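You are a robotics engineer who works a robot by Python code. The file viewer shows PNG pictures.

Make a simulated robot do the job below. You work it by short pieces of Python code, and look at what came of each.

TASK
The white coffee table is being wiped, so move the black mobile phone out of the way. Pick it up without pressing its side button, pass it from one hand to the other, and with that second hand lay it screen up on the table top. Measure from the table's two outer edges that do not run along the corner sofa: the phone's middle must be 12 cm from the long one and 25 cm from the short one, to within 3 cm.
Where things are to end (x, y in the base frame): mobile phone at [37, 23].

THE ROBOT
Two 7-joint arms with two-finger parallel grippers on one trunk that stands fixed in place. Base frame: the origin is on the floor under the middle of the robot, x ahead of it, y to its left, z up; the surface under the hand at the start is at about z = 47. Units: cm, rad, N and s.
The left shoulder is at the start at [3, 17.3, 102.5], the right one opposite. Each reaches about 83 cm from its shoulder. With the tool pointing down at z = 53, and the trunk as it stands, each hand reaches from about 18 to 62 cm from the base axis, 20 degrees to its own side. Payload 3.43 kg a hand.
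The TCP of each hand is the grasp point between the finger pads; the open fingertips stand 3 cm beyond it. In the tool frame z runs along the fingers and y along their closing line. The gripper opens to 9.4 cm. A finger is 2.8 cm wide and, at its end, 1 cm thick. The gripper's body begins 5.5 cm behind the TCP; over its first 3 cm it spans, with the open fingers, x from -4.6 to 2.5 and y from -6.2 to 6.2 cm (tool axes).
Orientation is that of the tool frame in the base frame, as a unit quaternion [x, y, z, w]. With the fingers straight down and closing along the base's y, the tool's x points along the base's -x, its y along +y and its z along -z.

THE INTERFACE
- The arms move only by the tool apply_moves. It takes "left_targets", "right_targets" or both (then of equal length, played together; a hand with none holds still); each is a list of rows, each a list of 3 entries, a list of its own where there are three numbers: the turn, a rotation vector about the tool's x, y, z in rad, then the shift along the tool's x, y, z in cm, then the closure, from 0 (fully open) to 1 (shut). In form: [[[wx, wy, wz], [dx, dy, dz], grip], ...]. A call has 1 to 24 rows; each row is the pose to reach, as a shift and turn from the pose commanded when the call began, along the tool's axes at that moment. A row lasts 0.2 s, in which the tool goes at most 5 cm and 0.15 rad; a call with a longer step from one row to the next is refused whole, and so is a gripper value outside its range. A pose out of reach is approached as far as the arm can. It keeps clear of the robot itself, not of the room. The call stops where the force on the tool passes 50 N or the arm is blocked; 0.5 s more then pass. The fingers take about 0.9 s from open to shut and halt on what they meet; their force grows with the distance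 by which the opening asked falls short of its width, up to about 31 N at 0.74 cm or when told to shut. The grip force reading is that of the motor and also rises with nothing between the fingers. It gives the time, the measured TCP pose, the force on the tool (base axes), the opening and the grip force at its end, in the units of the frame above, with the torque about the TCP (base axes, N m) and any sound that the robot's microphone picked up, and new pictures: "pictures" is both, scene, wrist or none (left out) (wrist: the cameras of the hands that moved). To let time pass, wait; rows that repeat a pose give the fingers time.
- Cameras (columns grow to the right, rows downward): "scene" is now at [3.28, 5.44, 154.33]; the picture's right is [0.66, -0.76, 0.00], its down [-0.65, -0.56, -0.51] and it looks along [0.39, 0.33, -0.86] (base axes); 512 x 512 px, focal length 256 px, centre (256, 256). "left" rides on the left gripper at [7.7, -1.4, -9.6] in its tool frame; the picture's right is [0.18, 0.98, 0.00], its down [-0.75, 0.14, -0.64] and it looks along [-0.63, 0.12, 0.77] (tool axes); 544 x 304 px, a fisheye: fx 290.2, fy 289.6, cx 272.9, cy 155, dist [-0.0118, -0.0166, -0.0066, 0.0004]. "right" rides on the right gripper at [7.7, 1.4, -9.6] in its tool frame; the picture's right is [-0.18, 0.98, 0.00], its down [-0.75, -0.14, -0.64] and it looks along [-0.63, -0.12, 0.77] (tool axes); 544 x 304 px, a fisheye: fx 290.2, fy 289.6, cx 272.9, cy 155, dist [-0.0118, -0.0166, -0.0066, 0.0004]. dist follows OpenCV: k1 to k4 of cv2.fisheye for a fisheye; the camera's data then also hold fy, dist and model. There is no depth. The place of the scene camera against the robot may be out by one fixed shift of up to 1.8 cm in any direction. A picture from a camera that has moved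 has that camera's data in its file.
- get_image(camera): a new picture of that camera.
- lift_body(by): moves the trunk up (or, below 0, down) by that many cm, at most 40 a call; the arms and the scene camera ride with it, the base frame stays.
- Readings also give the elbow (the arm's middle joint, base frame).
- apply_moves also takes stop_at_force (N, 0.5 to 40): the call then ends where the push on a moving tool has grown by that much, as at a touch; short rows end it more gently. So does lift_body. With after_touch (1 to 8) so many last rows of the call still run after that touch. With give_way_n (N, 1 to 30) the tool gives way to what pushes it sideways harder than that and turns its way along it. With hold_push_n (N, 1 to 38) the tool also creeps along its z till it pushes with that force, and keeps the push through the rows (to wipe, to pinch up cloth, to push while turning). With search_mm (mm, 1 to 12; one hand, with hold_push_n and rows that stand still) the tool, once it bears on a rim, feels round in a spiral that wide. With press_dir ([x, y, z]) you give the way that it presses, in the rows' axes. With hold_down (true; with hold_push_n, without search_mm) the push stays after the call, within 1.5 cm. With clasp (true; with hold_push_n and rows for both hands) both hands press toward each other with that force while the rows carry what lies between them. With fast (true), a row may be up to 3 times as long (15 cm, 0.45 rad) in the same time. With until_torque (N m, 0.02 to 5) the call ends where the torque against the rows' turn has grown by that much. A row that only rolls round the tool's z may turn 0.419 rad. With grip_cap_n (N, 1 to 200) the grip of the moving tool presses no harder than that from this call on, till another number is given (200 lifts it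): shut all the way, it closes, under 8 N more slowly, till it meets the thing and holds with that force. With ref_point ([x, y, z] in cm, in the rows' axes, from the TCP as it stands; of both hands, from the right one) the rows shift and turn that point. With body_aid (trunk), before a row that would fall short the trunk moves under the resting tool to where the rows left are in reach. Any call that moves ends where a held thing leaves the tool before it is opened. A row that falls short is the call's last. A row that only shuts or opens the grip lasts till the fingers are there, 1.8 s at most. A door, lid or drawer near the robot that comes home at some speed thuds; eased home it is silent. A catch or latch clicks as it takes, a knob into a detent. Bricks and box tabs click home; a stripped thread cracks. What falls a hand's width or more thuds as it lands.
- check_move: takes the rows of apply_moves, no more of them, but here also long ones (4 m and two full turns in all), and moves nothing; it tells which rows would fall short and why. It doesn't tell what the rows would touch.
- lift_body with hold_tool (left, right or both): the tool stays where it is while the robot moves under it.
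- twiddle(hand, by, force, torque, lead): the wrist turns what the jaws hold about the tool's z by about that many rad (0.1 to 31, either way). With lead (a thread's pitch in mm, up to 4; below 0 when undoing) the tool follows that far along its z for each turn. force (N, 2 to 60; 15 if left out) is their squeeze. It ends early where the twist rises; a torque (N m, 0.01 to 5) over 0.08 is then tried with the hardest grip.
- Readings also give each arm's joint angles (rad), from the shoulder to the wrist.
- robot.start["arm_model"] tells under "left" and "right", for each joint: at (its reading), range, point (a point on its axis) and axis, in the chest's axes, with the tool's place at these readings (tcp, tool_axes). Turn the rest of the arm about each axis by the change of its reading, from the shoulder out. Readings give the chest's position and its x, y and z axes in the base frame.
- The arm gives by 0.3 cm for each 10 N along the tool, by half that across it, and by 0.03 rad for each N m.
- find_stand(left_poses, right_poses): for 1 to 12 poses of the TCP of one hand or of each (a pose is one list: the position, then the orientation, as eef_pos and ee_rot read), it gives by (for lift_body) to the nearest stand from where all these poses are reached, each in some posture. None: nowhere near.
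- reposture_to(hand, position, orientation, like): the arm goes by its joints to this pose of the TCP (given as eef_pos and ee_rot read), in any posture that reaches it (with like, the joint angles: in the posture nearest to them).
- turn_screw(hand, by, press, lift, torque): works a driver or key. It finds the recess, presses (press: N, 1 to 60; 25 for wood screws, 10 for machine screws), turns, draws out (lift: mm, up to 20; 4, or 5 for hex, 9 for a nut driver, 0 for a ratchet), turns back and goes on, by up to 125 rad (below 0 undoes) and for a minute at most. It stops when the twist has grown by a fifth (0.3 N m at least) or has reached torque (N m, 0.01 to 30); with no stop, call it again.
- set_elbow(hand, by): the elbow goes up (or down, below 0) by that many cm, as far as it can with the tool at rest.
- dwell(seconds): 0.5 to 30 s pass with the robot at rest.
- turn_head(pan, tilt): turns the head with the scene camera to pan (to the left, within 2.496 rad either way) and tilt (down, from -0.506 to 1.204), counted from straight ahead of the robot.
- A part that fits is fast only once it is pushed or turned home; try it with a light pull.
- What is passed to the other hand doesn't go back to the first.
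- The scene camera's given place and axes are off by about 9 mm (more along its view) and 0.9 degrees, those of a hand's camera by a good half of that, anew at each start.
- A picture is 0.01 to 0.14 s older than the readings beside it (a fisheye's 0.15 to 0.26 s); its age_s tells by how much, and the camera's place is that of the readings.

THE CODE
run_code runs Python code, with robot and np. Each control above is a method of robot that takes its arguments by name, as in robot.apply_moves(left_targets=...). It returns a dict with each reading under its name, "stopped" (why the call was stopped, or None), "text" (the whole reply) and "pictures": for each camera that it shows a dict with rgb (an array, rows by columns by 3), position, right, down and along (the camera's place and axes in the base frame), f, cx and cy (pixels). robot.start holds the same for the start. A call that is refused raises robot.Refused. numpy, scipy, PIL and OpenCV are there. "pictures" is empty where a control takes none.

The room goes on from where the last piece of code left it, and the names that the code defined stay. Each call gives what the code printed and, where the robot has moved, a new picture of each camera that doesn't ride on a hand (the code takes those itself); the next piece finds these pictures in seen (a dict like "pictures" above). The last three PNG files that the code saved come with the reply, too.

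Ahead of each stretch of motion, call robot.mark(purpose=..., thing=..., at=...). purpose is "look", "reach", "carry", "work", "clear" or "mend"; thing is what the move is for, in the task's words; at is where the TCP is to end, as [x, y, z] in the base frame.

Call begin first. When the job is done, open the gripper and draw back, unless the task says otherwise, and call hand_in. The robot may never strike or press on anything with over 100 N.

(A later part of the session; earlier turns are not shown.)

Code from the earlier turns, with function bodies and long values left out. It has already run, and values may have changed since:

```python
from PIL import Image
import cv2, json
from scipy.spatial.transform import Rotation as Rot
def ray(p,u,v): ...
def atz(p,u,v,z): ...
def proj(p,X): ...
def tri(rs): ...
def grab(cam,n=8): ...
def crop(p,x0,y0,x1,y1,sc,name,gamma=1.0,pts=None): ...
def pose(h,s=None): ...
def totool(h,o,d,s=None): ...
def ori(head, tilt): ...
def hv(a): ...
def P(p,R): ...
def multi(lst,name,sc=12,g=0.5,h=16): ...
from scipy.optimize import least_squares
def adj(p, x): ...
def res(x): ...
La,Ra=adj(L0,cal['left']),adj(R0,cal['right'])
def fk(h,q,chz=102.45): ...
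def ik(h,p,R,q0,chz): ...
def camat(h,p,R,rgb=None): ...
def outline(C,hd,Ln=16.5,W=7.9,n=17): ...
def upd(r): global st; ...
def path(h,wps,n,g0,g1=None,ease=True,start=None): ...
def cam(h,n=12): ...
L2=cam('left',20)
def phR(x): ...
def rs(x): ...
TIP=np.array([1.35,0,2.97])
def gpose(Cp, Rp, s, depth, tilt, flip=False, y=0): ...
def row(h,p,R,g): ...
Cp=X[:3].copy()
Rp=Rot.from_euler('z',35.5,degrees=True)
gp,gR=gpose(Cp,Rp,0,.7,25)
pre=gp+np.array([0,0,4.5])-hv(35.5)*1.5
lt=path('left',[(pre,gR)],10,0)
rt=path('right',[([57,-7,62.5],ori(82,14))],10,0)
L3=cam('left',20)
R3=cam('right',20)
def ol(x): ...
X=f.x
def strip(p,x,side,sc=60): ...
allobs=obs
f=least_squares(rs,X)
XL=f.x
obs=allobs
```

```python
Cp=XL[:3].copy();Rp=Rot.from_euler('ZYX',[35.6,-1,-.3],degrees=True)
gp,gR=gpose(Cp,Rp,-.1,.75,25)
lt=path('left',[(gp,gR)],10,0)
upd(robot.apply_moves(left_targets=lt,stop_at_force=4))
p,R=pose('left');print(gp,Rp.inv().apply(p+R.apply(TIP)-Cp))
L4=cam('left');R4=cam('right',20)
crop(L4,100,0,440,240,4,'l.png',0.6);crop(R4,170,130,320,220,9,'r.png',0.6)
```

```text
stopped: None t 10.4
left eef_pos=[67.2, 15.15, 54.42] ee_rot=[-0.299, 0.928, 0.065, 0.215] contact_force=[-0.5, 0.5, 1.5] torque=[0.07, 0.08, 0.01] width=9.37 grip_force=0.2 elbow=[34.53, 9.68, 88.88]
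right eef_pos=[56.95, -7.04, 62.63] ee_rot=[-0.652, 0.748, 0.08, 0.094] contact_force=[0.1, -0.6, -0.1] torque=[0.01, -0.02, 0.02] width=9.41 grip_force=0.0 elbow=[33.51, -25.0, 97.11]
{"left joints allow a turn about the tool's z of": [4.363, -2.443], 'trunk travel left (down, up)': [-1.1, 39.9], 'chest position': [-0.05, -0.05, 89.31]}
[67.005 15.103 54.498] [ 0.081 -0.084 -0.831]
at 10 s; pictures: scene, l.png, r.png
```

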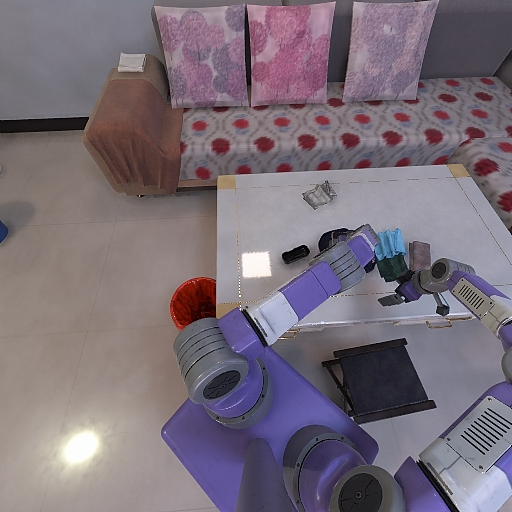

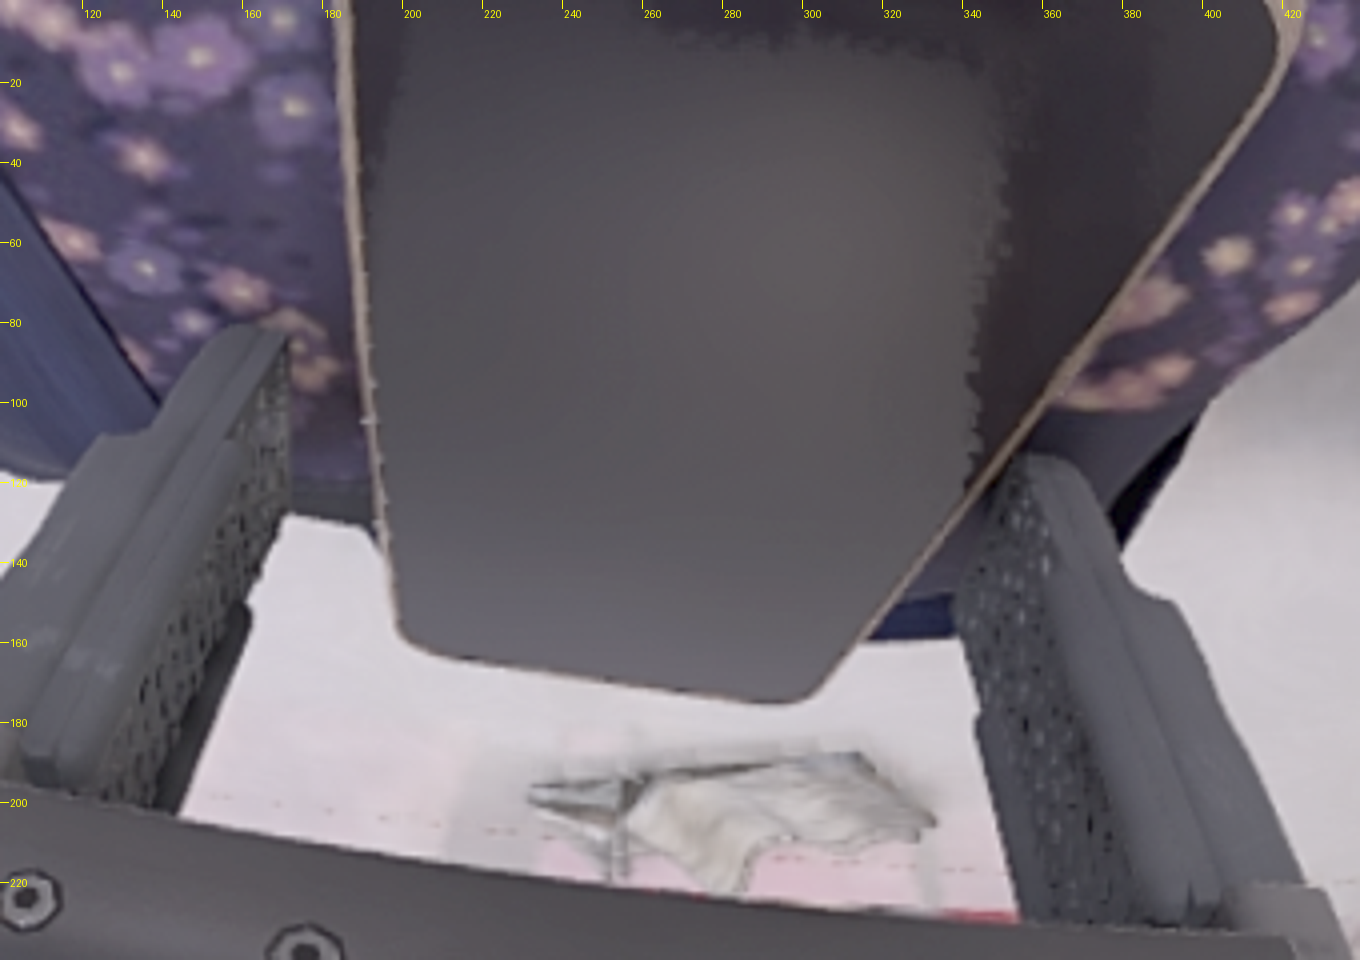

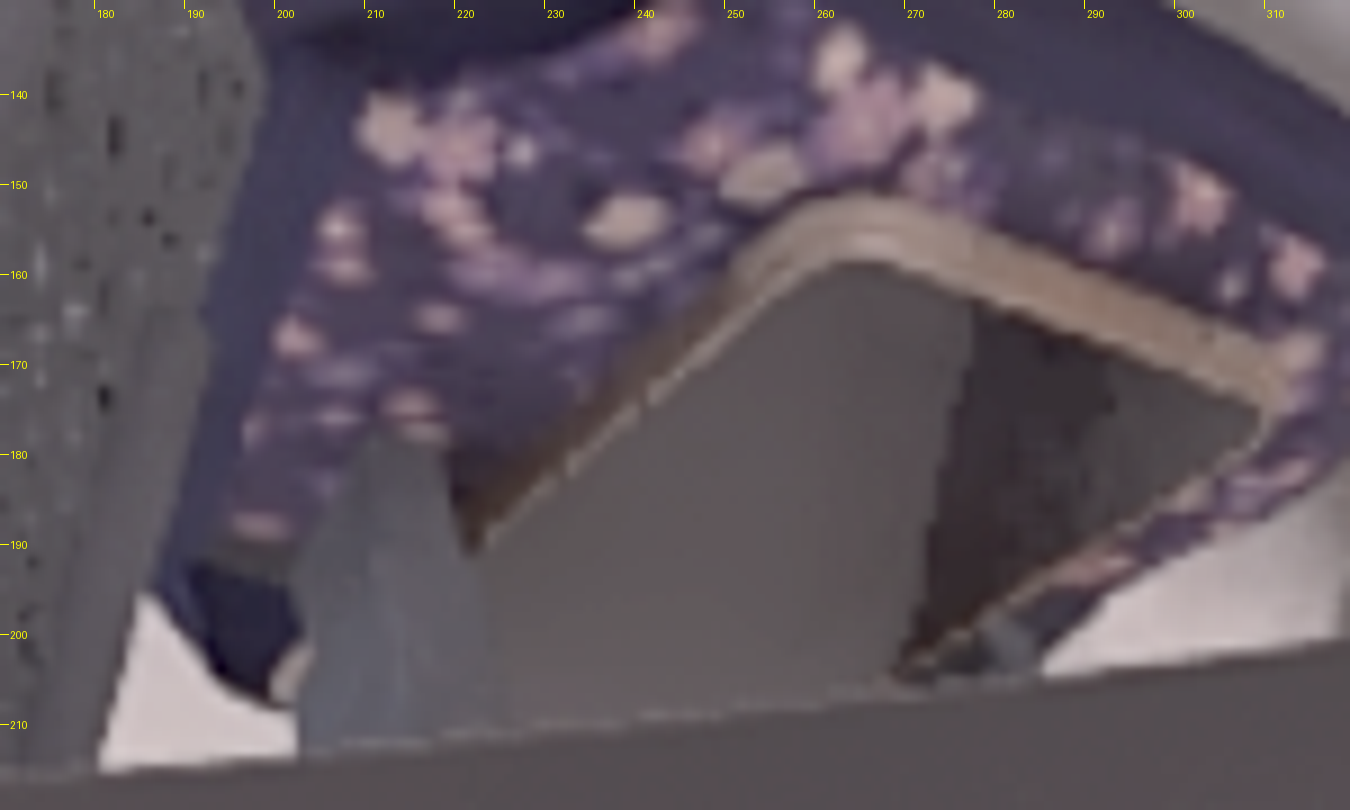

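```python
p,R=pose('left');d=R.inv().apply([0,0,.08]).tolist()
upd(robot.apply_moves(left_targets=[[[0,0,0],d,0.1],[[0,0,0],d,1]],grip_cap_n=22))
L5=cam('left');R5=cam('right',20)
crop(L5,100,0,440,240,4,'l.png',0.6);crop(R5,170,130,320,220,9,'r.png',0.6)
```

```text
stopped: None t 12.2
left eef_pos=[67.11, 15.32, 54.48] ee_rot=[-0.301, 0.927, 0.065, 0.216] contact_force=[-1.2, 0.8, 3.1] torque=[0.02, 0.03, 0.02] width=7.85 grip_force=20.8 elbow=[34.69, 10.17, 89.24]
right eef_pos=[56.95, -7.03, 62.63] ee_rot=[-0.652, 0.748, 0.08, 0.094] contact_force=[0.2, 0.3, 0.4] torque=[0.02, 0.0, 0.01] width=9.41 grip_force=0.2 elbow=[33.51, -25.0, 97.11]
{"left joints allow a turn about the tool's z of": [4.363, -2.443], 'trunk travel left (down, up)': [-1.1, 39.9], 'chest position': [-0.05, -0.04, 89.3]}
at 12 s; pictures: scene, l.png, r.png
```

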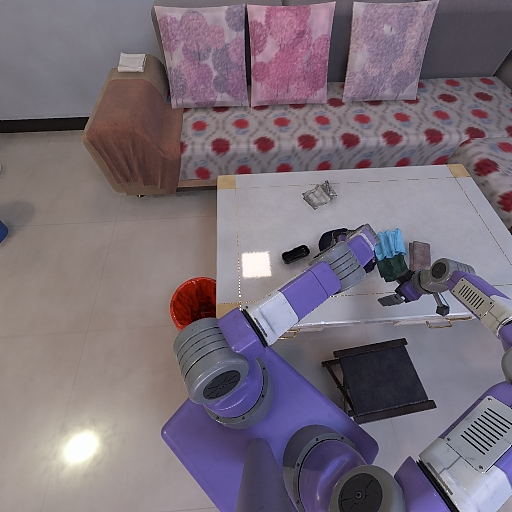

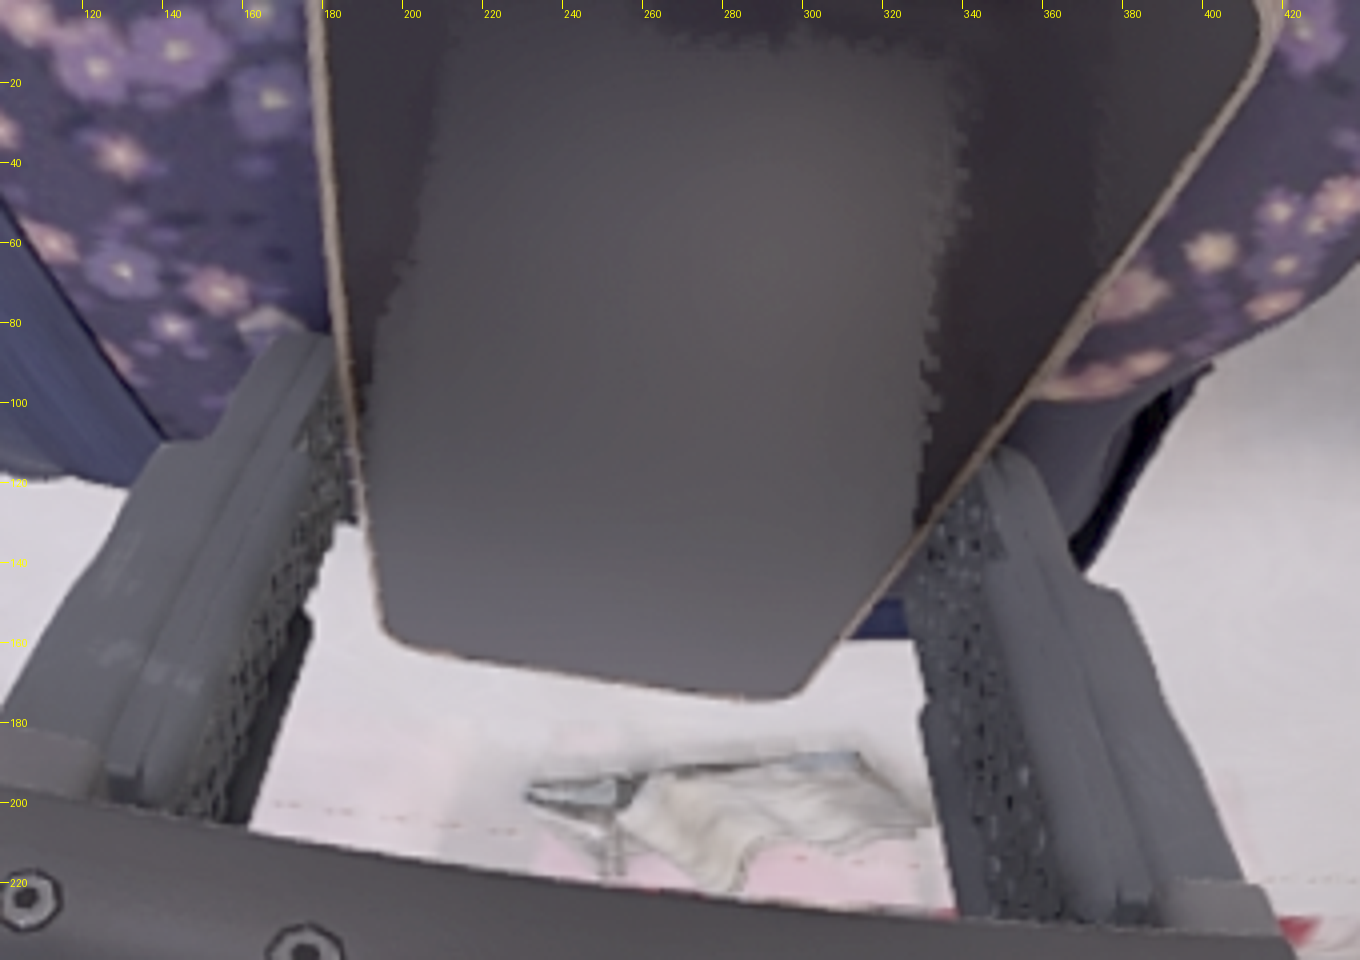

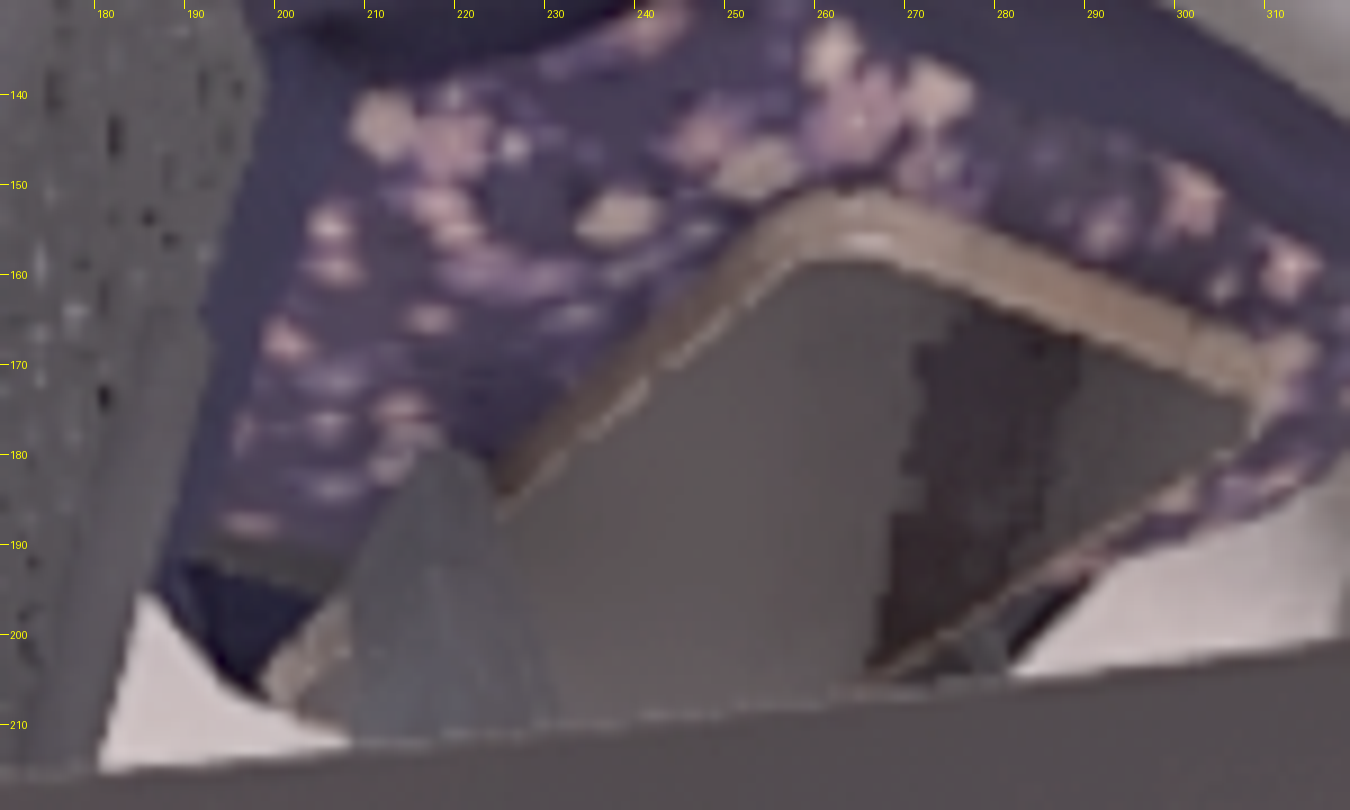

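```python
p,R=pose('left')
Ch=np.array([45,14,57.]);Rh=Rot.from_euler('z',-58,degrees=True)
hl=gpose(Ch,Rh,0,.78,25)
robot.mark(purpose='carry',thing='black mobile phone',at=hl[0].round(1).tolist())
upd(robot.apply_moves(left_targets=path('left',[(p+[0,0,2],R),(p+[-1.5,0,5],R)],6,1)))
L6=cam('left');R6=cam('right',20)
crop(L6,100,0,440,240,4,'l.png',0.6);crop(R6,0,0,544,304,2,'r.png',0.6)
```

```text
stopped: None t 13.8
left eef_pos=[65.72, 15.15, 59.5] ee_rot=[-0.301, 0.927, 0.065, 0.216] contact_force=[-0.2, 0.4, -2.0] torque=[-0.02, 0.0, -0.01] width=7.84 grip_force=21.0 elbow=[33.78, 8.67, 95.16]
right eef_pos=[56.97, -7.03, 62.6] ee_rot=[-0.652, 0.748, 0.081, 0.093] contact_force=[-0.4, 0.0, 1.3] torque=[0.01, 0.02, -0.01] width=9.41 grip_force=0.1 elbow=[33.51, -25.0, 97.11]
{"left joints allow a turn about the tool's z of": [4.538, -2.618], 'trunk travel left (down, up)': [-1.1, 39.9], 'chest position': [-0.02, -0.04, 89.3]}
at 14 s; pictures: scene, l.png, r.png
```

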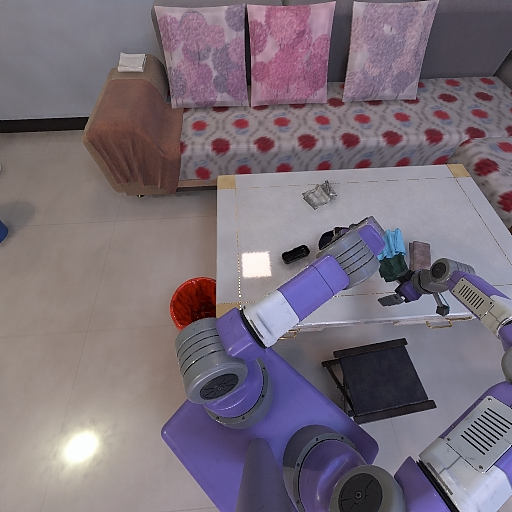

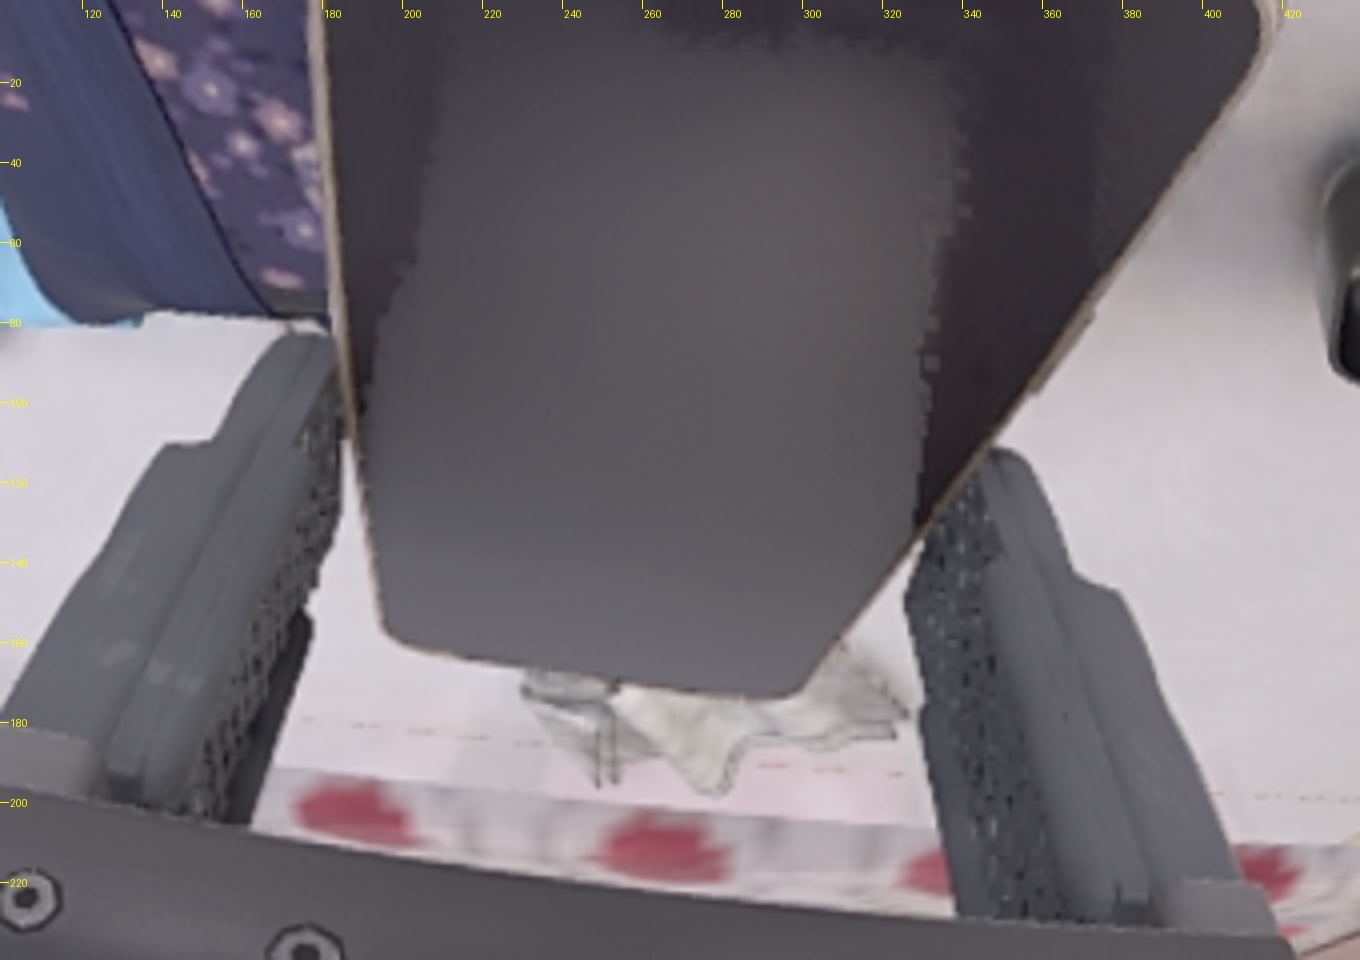

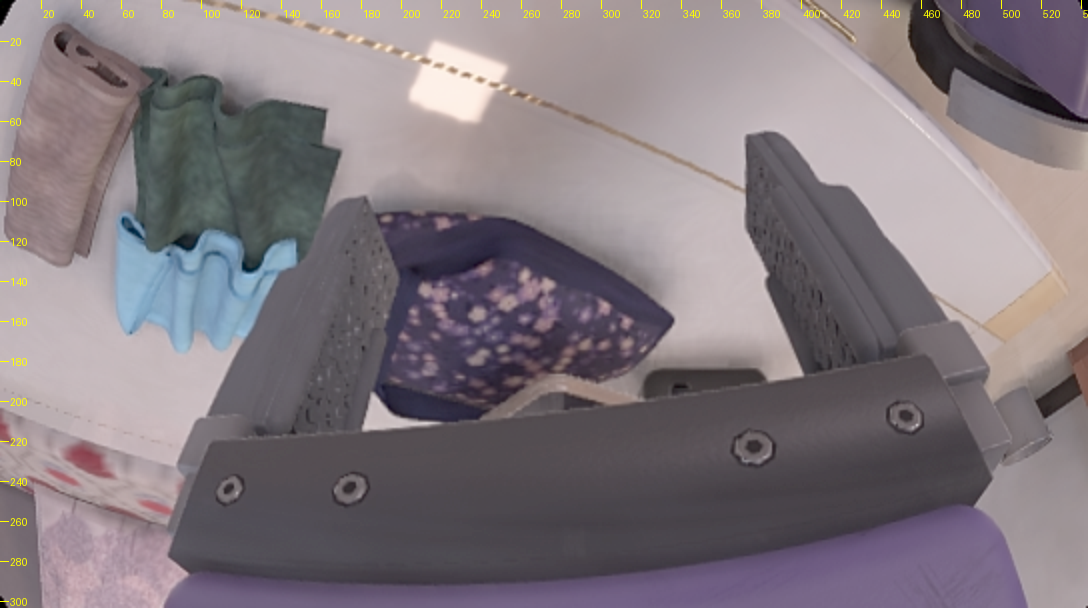

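```python
def fit(ob,x0,Ls=15.7,Ws=7.39,w=.02):
    global obs
    obs=ob
    f=least_squares(lambda y:np.r_[rs(np.r_[y,Ls,Ws])[:-2],w*(y[4:6]-x0[4:6])],x0[:6]);print(f.x,np.abs(f.fun).max());return np.r_[f.x,Ls,Ws]
lo=[(180.3,4,'R'),(183.5,50,'R'),(188.7,100,'R'),(195.3,152,'R'),(405,30,'L'),(367.5,80,'L'),(330,130,'L'),(302,167,'L'),(210,161.3,'F'),(285,173.3,'F')]
x0=XL.copy();x0[:3]+=[-1.5,0,5]
X6=fit([(L6,)+o for o in lo],x0)
p,R=pose('left');print(phR(X6).inv().apply(p+R.apply(TIP)-X6[:3]))
inL=(R.inv().apply(X6[:3]-p),R.inv()*phR(X6))
hR=Rh*inL[1].inv();hp=Ch-hR.apply(inL[0]);print(hp,hl[0],np.degrees((hR*hl[1].inv()).as_rotvec()))
rg=gpose(Ch,Rh,6.6,.75,12,True)
rpre=rg[0]+Rh.apply([4,0,3.5])
lt=path('left',[hl],18,1);rt=path('right',[(rpre,rg[1])],18,0)
print(rpre,robot.check_move(left_targets=lt,right_targets=rt)['text'])
```

```text
[65.913 15.251 57.063 35.594  0.6    0.292] 0.037862149178949596
[-0.115 -0.005 -0.825]
[44.908 14.227 59.435] [44.983 14.027 59.482] [-1.849 -0.169  0.264]
[50.245  5.607 62.936] every row is in reach
at 14 s; pictures: scene
```

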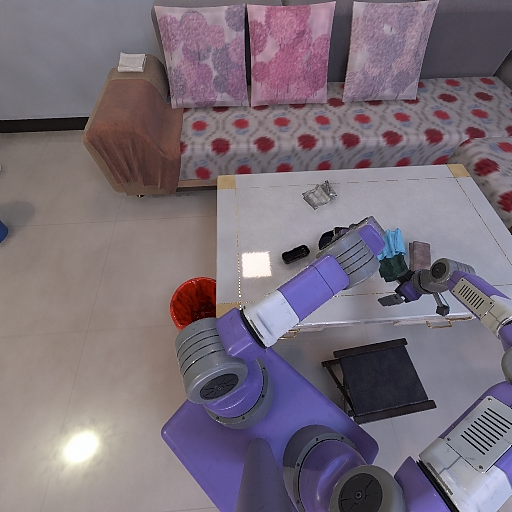

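```python
upd(robot.apply_moves(left_targets=lt,right_targets=rt))
L7=cam('left');R7=cam('right',20);S7=grab('scene')
def phone_from(h,rel):
    p,R=pose(h);return np.r_[p+R.apply(rel[0]),(R*rel[1]).as_euler('ZYX',degrees=True),15.7,7.39]
X7=phone_from('left',inL);print(X7)
crop(L7,100,0,440,240,4,'l.png',0.6,ol(X7));crop(R7,110,0,450,240,4,'r.png',0.6,ol(X7))
```

```text
stopped: None t 17.8
left eef_pos=[44.87, 14.24, 59.62] ee_rot=[0.475, 0.853, -0.107, 0.187] contact_force=[0.7, -0.6, -2.5] torque=[-0.04, 0.04, 0.01] width=7.84 grip_force=21.3 elbow=[28.17, 32.78, 103.19]
right eef_pos=[50.32, 5.51, 62.59] ee_rot=[0.87, -0.482, -0.09, -0.05] contact_force=[0.0, -0.4, 0.2] torque=[0.05, -0.02, -0.01] width=9.41 grip_force=0.1 elbow=[34.94, -17.49, 96.36]
{"left joints allow a turn about the tool's z of": [2.967, -5.585], "right joints allow a turn about the tool's z of": [5.236, -1.745], 'trunk travel left (down, up)': [-1.1, 39.9], 'chest position': [-0.02, -0.06, 89.3]}
[ 44.94   14.088  57.179 -58.546   1.772   0.552  15.7     7.39 ]
at 18 s; pictures: scene, l.png, r.png
```

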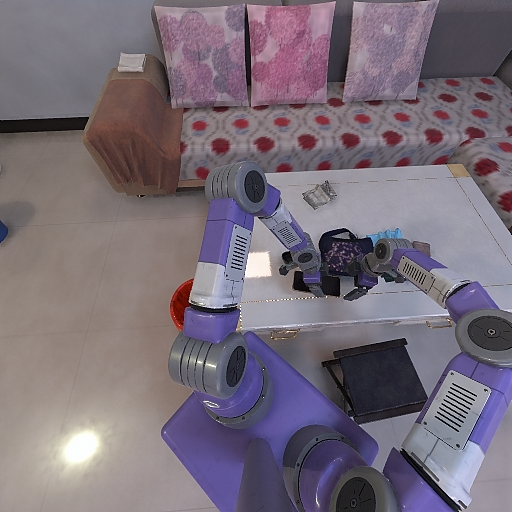

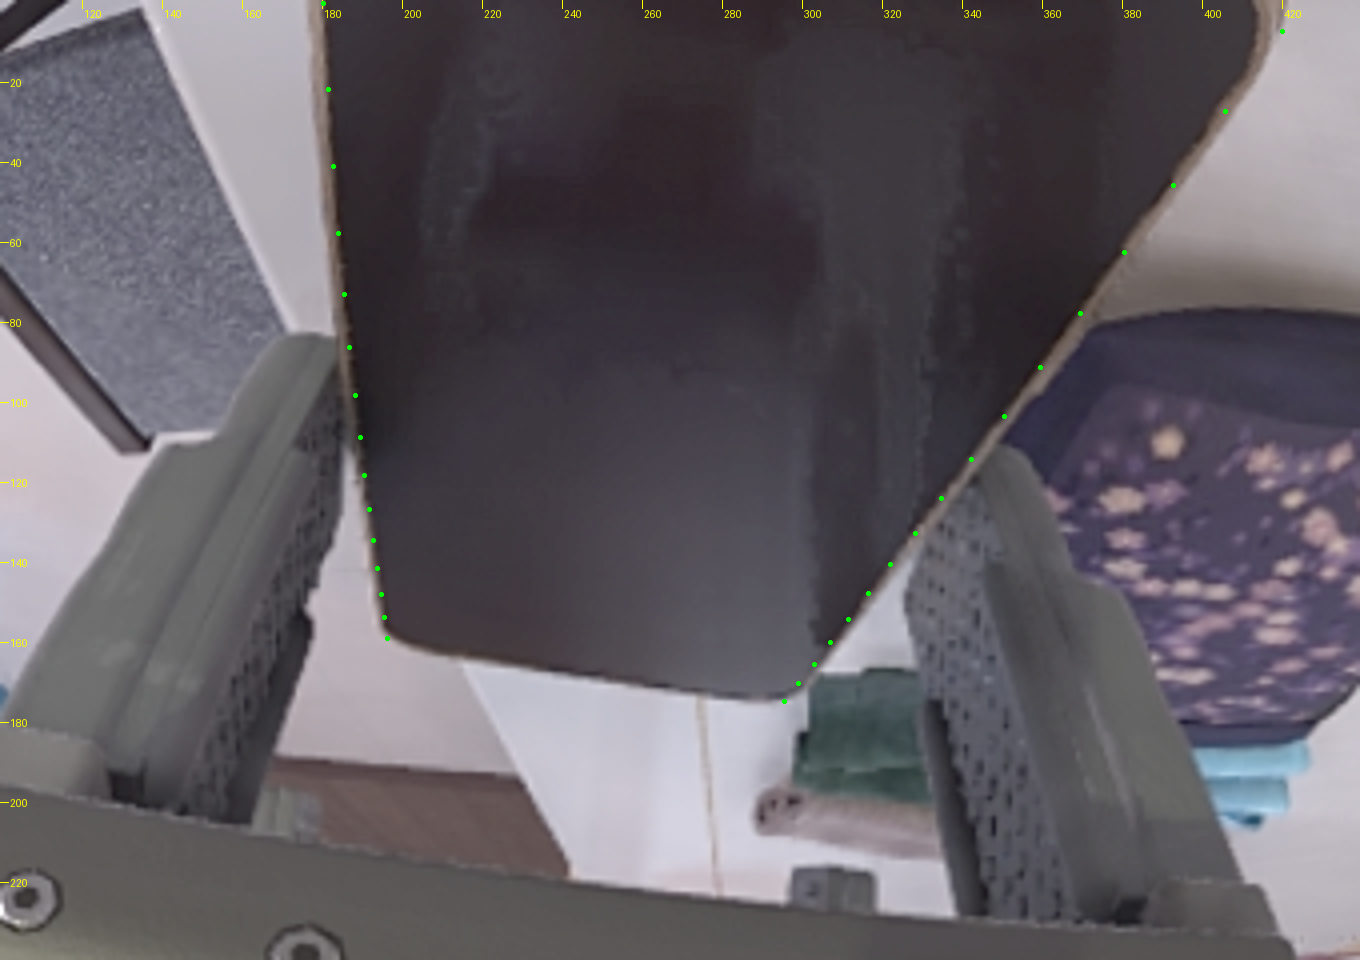

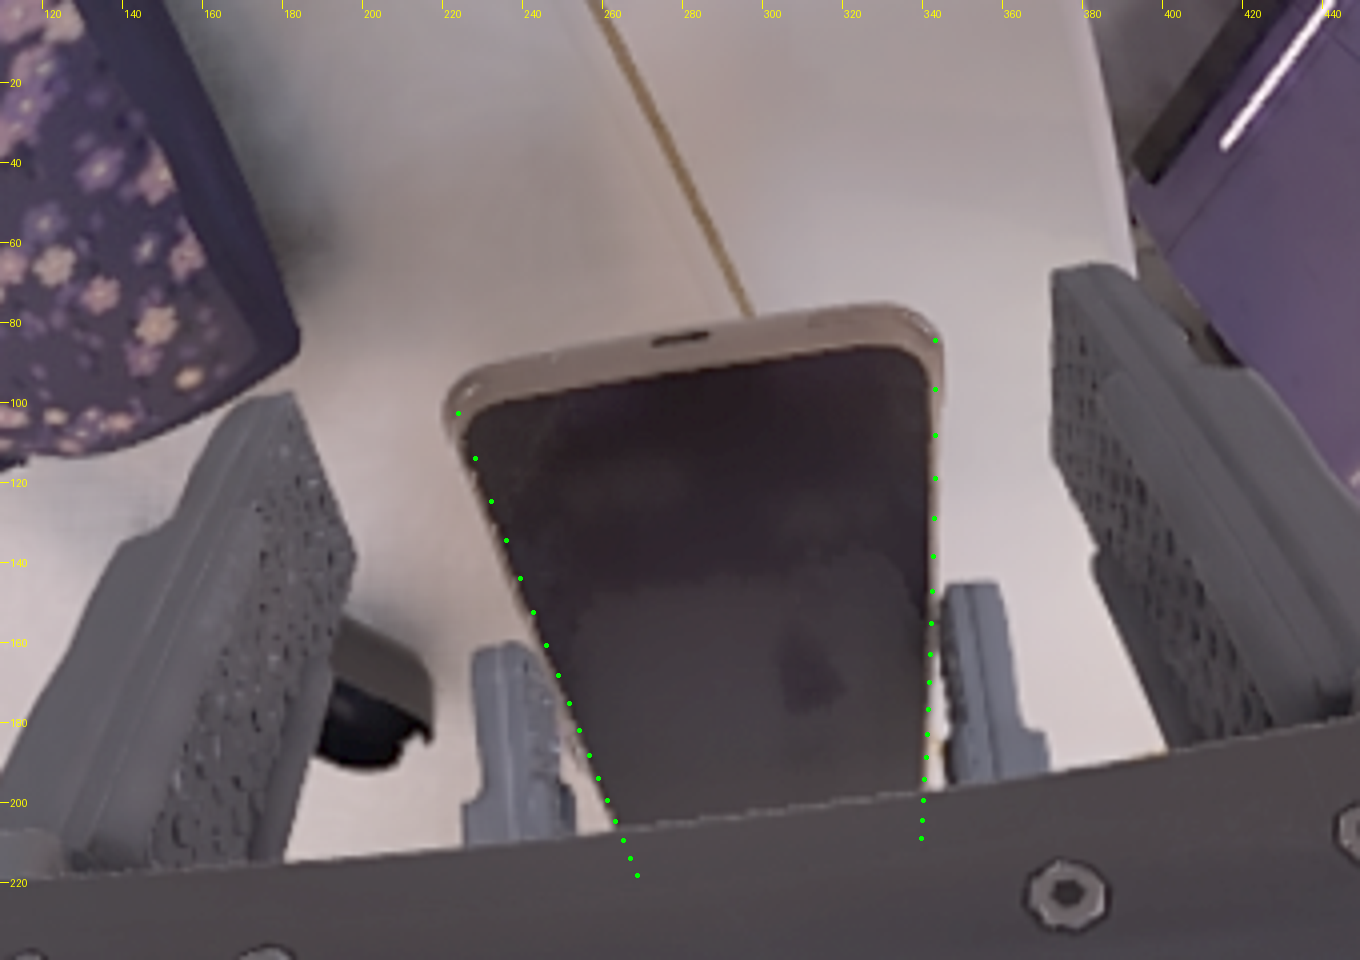

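```python
ro=[(227,110,'L'),(243,150,'L'),(263,204,'L'),(340.5,98,'R'),(340.7,150,'R'),(339.5,194,'R'),(238,99.7,'F'),(280,92.3,'F'),(322,86.2,'F')]
XR=fit([(R7,)+o for o in ro],X7)
XB=fit([(R7,)+o for o in ro]+[(L7,)+o for o in lo],X7)
for x in(X7,XR,XB):print(x[:3]+phR(x).apply([5.3,0,0]))
for x in (XR,XB):
  for u,v in[(278,80.7),(279,84)]:
    o,d=ray(R7,u,v);R=phR(x);o=R.inv().apply(o-x[:3]);d=R.inv().apply(d);print(o+d*(8.05-o[0])/d[0])
for tr,sr in[(12,6.5),(12,5.5),(12,5),(12,4.5),(10,6.5),(10,5.5),(10,5),(8,6.5),(8,5.5)]:
    g=gpose(XB[:3],phR(XB),sr,.75,tr,True);print(tr,sr,robot.check_move(right_targets=path('right',[g],6,0))['text'][:150])
```

```text
[ 44.857  14.368  56.85  -58.404   2.558   0.94 ] 0.04494875327851992
[ 44.998  14.067  57.135 -58.451   1.759   0.352] 0.13124621814194976
[47.705  9.569 57.015]
[47.631  9.858 56.614]
[47.77   9.553 56.972]
[ 8.05   0.152 -1.021]
[ 8.05   0.112 -0.637]
[ 8.05   0.176 -0.956]
[ 8.05   0.134 -0.591]
12 6.5 every row is in reach
12 5.5 every row is in reach
12 5 every row is in reach
12 4.5 every row is in reach
10 6.5 every row is in reach
10 5.5 every row is in reach
10 5 every row is in reach
8 6.5 every row is in reach
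8 5.5 every row is in reach
at 18 s; pictures: scene
```

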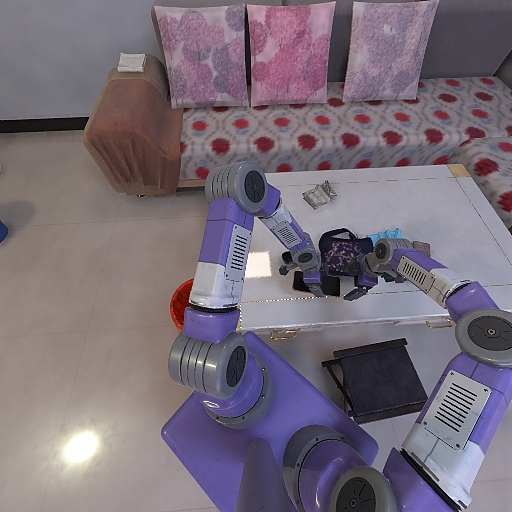

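```python
obs=[(R7,)+o for o in ro]+[(L7,)+o for o in lo]
f=least_squares(lambda y:np.r_[rs(y)[:-2],(y[6]-15.65)*1],XB);print(f.x,f.fun);XJ=f.x
print(XJ[:3]+phR(XJ).apply([5.3,0,0]))
p,R=pose('left');print(phR(XJ).inv().apply(p+R.apply(TIP)-XJ[:3]))
print([proj(R7,p+R.apply([x,y,2.96])) for x in(1.33,-1.33) for y in(3.92,-3.92)])
p,R=pose('right');print([proj(L7,p+R.apply([x,y,2.96])) for x in(1.33,-1.33) for y in(4.7,-4.7)])
crop(R7,210,60,380,200,8,'r.png',0.6);crop(L7,150,150,340,235,7,'l.png',0.6)
```

```text
[ 45.006  14.023  57.268 -58.336   2.514   0.396  15.65    7.237] [-0.02   0.044 -0.029 -0.067 -0.062 -0.073 -0.015  0.012  0.015  0.023
  0.032  0.046  0.11   0.001  0.027  0.013 -0.036 -0.027  0.001 -0.   ]
[47.786  9.516 57.036]
[-0.191 -0.024 -0.92 ]
[array([249.562, 168.281]), array([343.138, 156.11 ]), array([241.905, 162.285]), array([346.625, 148.515])]
[array([182.358, 201.382]), array([298.141, 217.108]), array([176.767, 198.798]), array([306.995, 216.45 ])]
at 18 s; pictures: r.png, l.png
```

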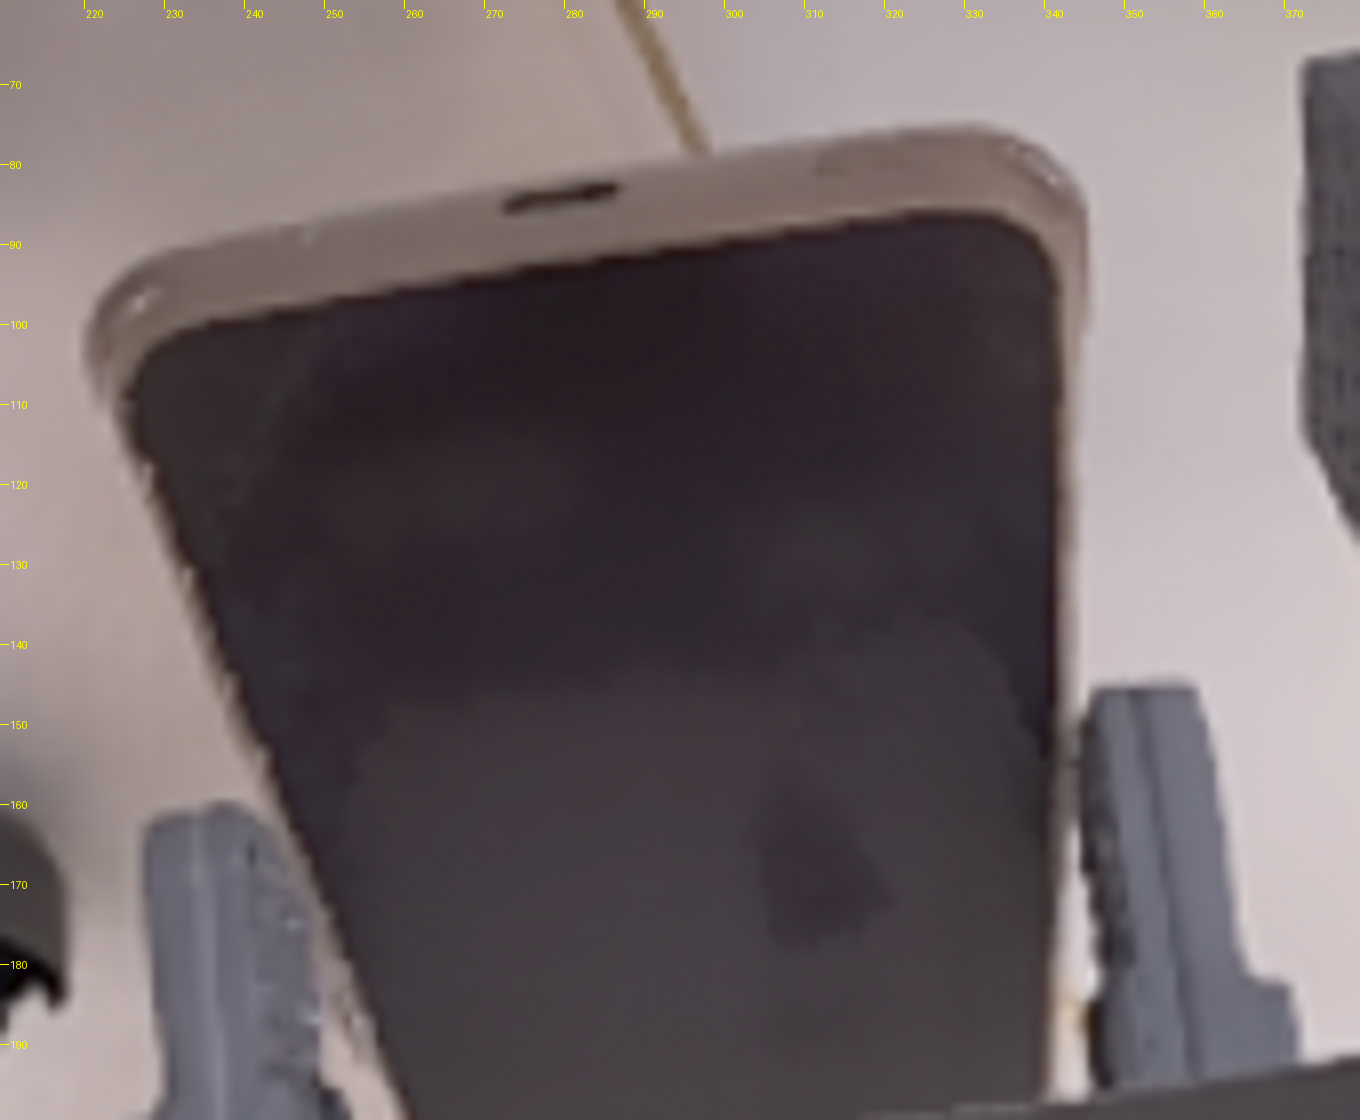

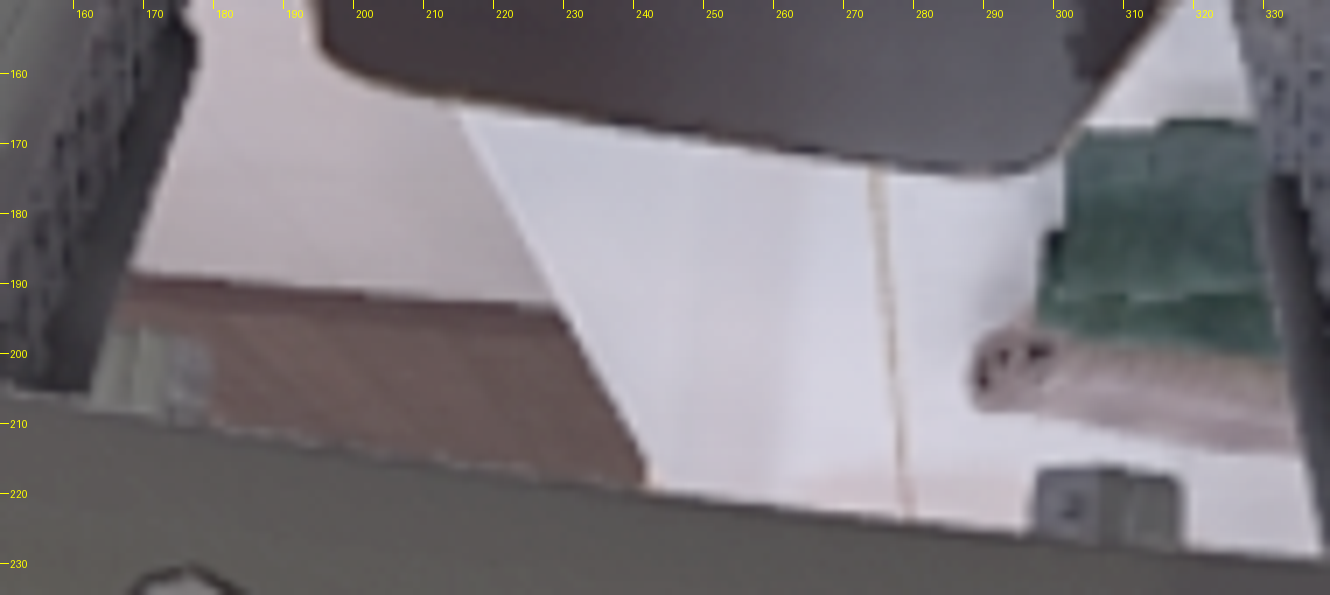

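```python
XM=(XJ+XB)/2
rg=gpose(XM[:3],phR(XM),6.4,.85,11,True,y=.1)
robot.mark(purpose='reach',thing='black mobile phone',at=rg[0].round(1).tolist())
upd(robot.apply_moves(right_targets=path('right',[rg],8,0),stop_at_force=4))
p,R=pose('right');print(phR(XM).inv().apply(p+R.apply(TIP)-XM[:3]),np.degrees((R.inv()*rg[1]).as_rotvec()))
L8=cam('left');R8=cam('right',20);S8=grab('scene')
crop(R8,110,0,450,240,4,'r.png',0.6,ol(XM));crop(L8,150,110,360,235,6,'l.png',0.6);crop(S8,270,225,390,320,9,'a.png',0.6)
```

```text
stopped: None t 20.5
left eef_pos=[44.88, 14.25, 59.61] ee_rot=[0.473, 0.854, -0.106, 0.188] contact_force=[0.6, 0.0, -1.9] torque=[0.0, 0.03, -0.02] width=7.84 grip_force=21.2 elbow=[28.17, 32.78, 103.19]
right eef_pos=[48.03, 9.29, 59.54] ee_rot=[0.868, -0.485, -0.097, -0.055] contact_force=[0.1, 0.0, 0.7] torque=[0.0, -0.03, 0.0] width=9.41 grip_force=0.0 elbow=[35.0, -15.46, 94.6]
{"right joints allow a turn about the tool's z of": [5.236, -1.92], 'trunk travel left (down, up)': [-1.1, 39.9], 'chest position': [-0.02, -0.04, 89.28]}
[ 6.323  0.087 -0.622] [ 0.289 -0.339 -0.057]
at 21 s; pictures: scene, r.png, l.png, a.png
```

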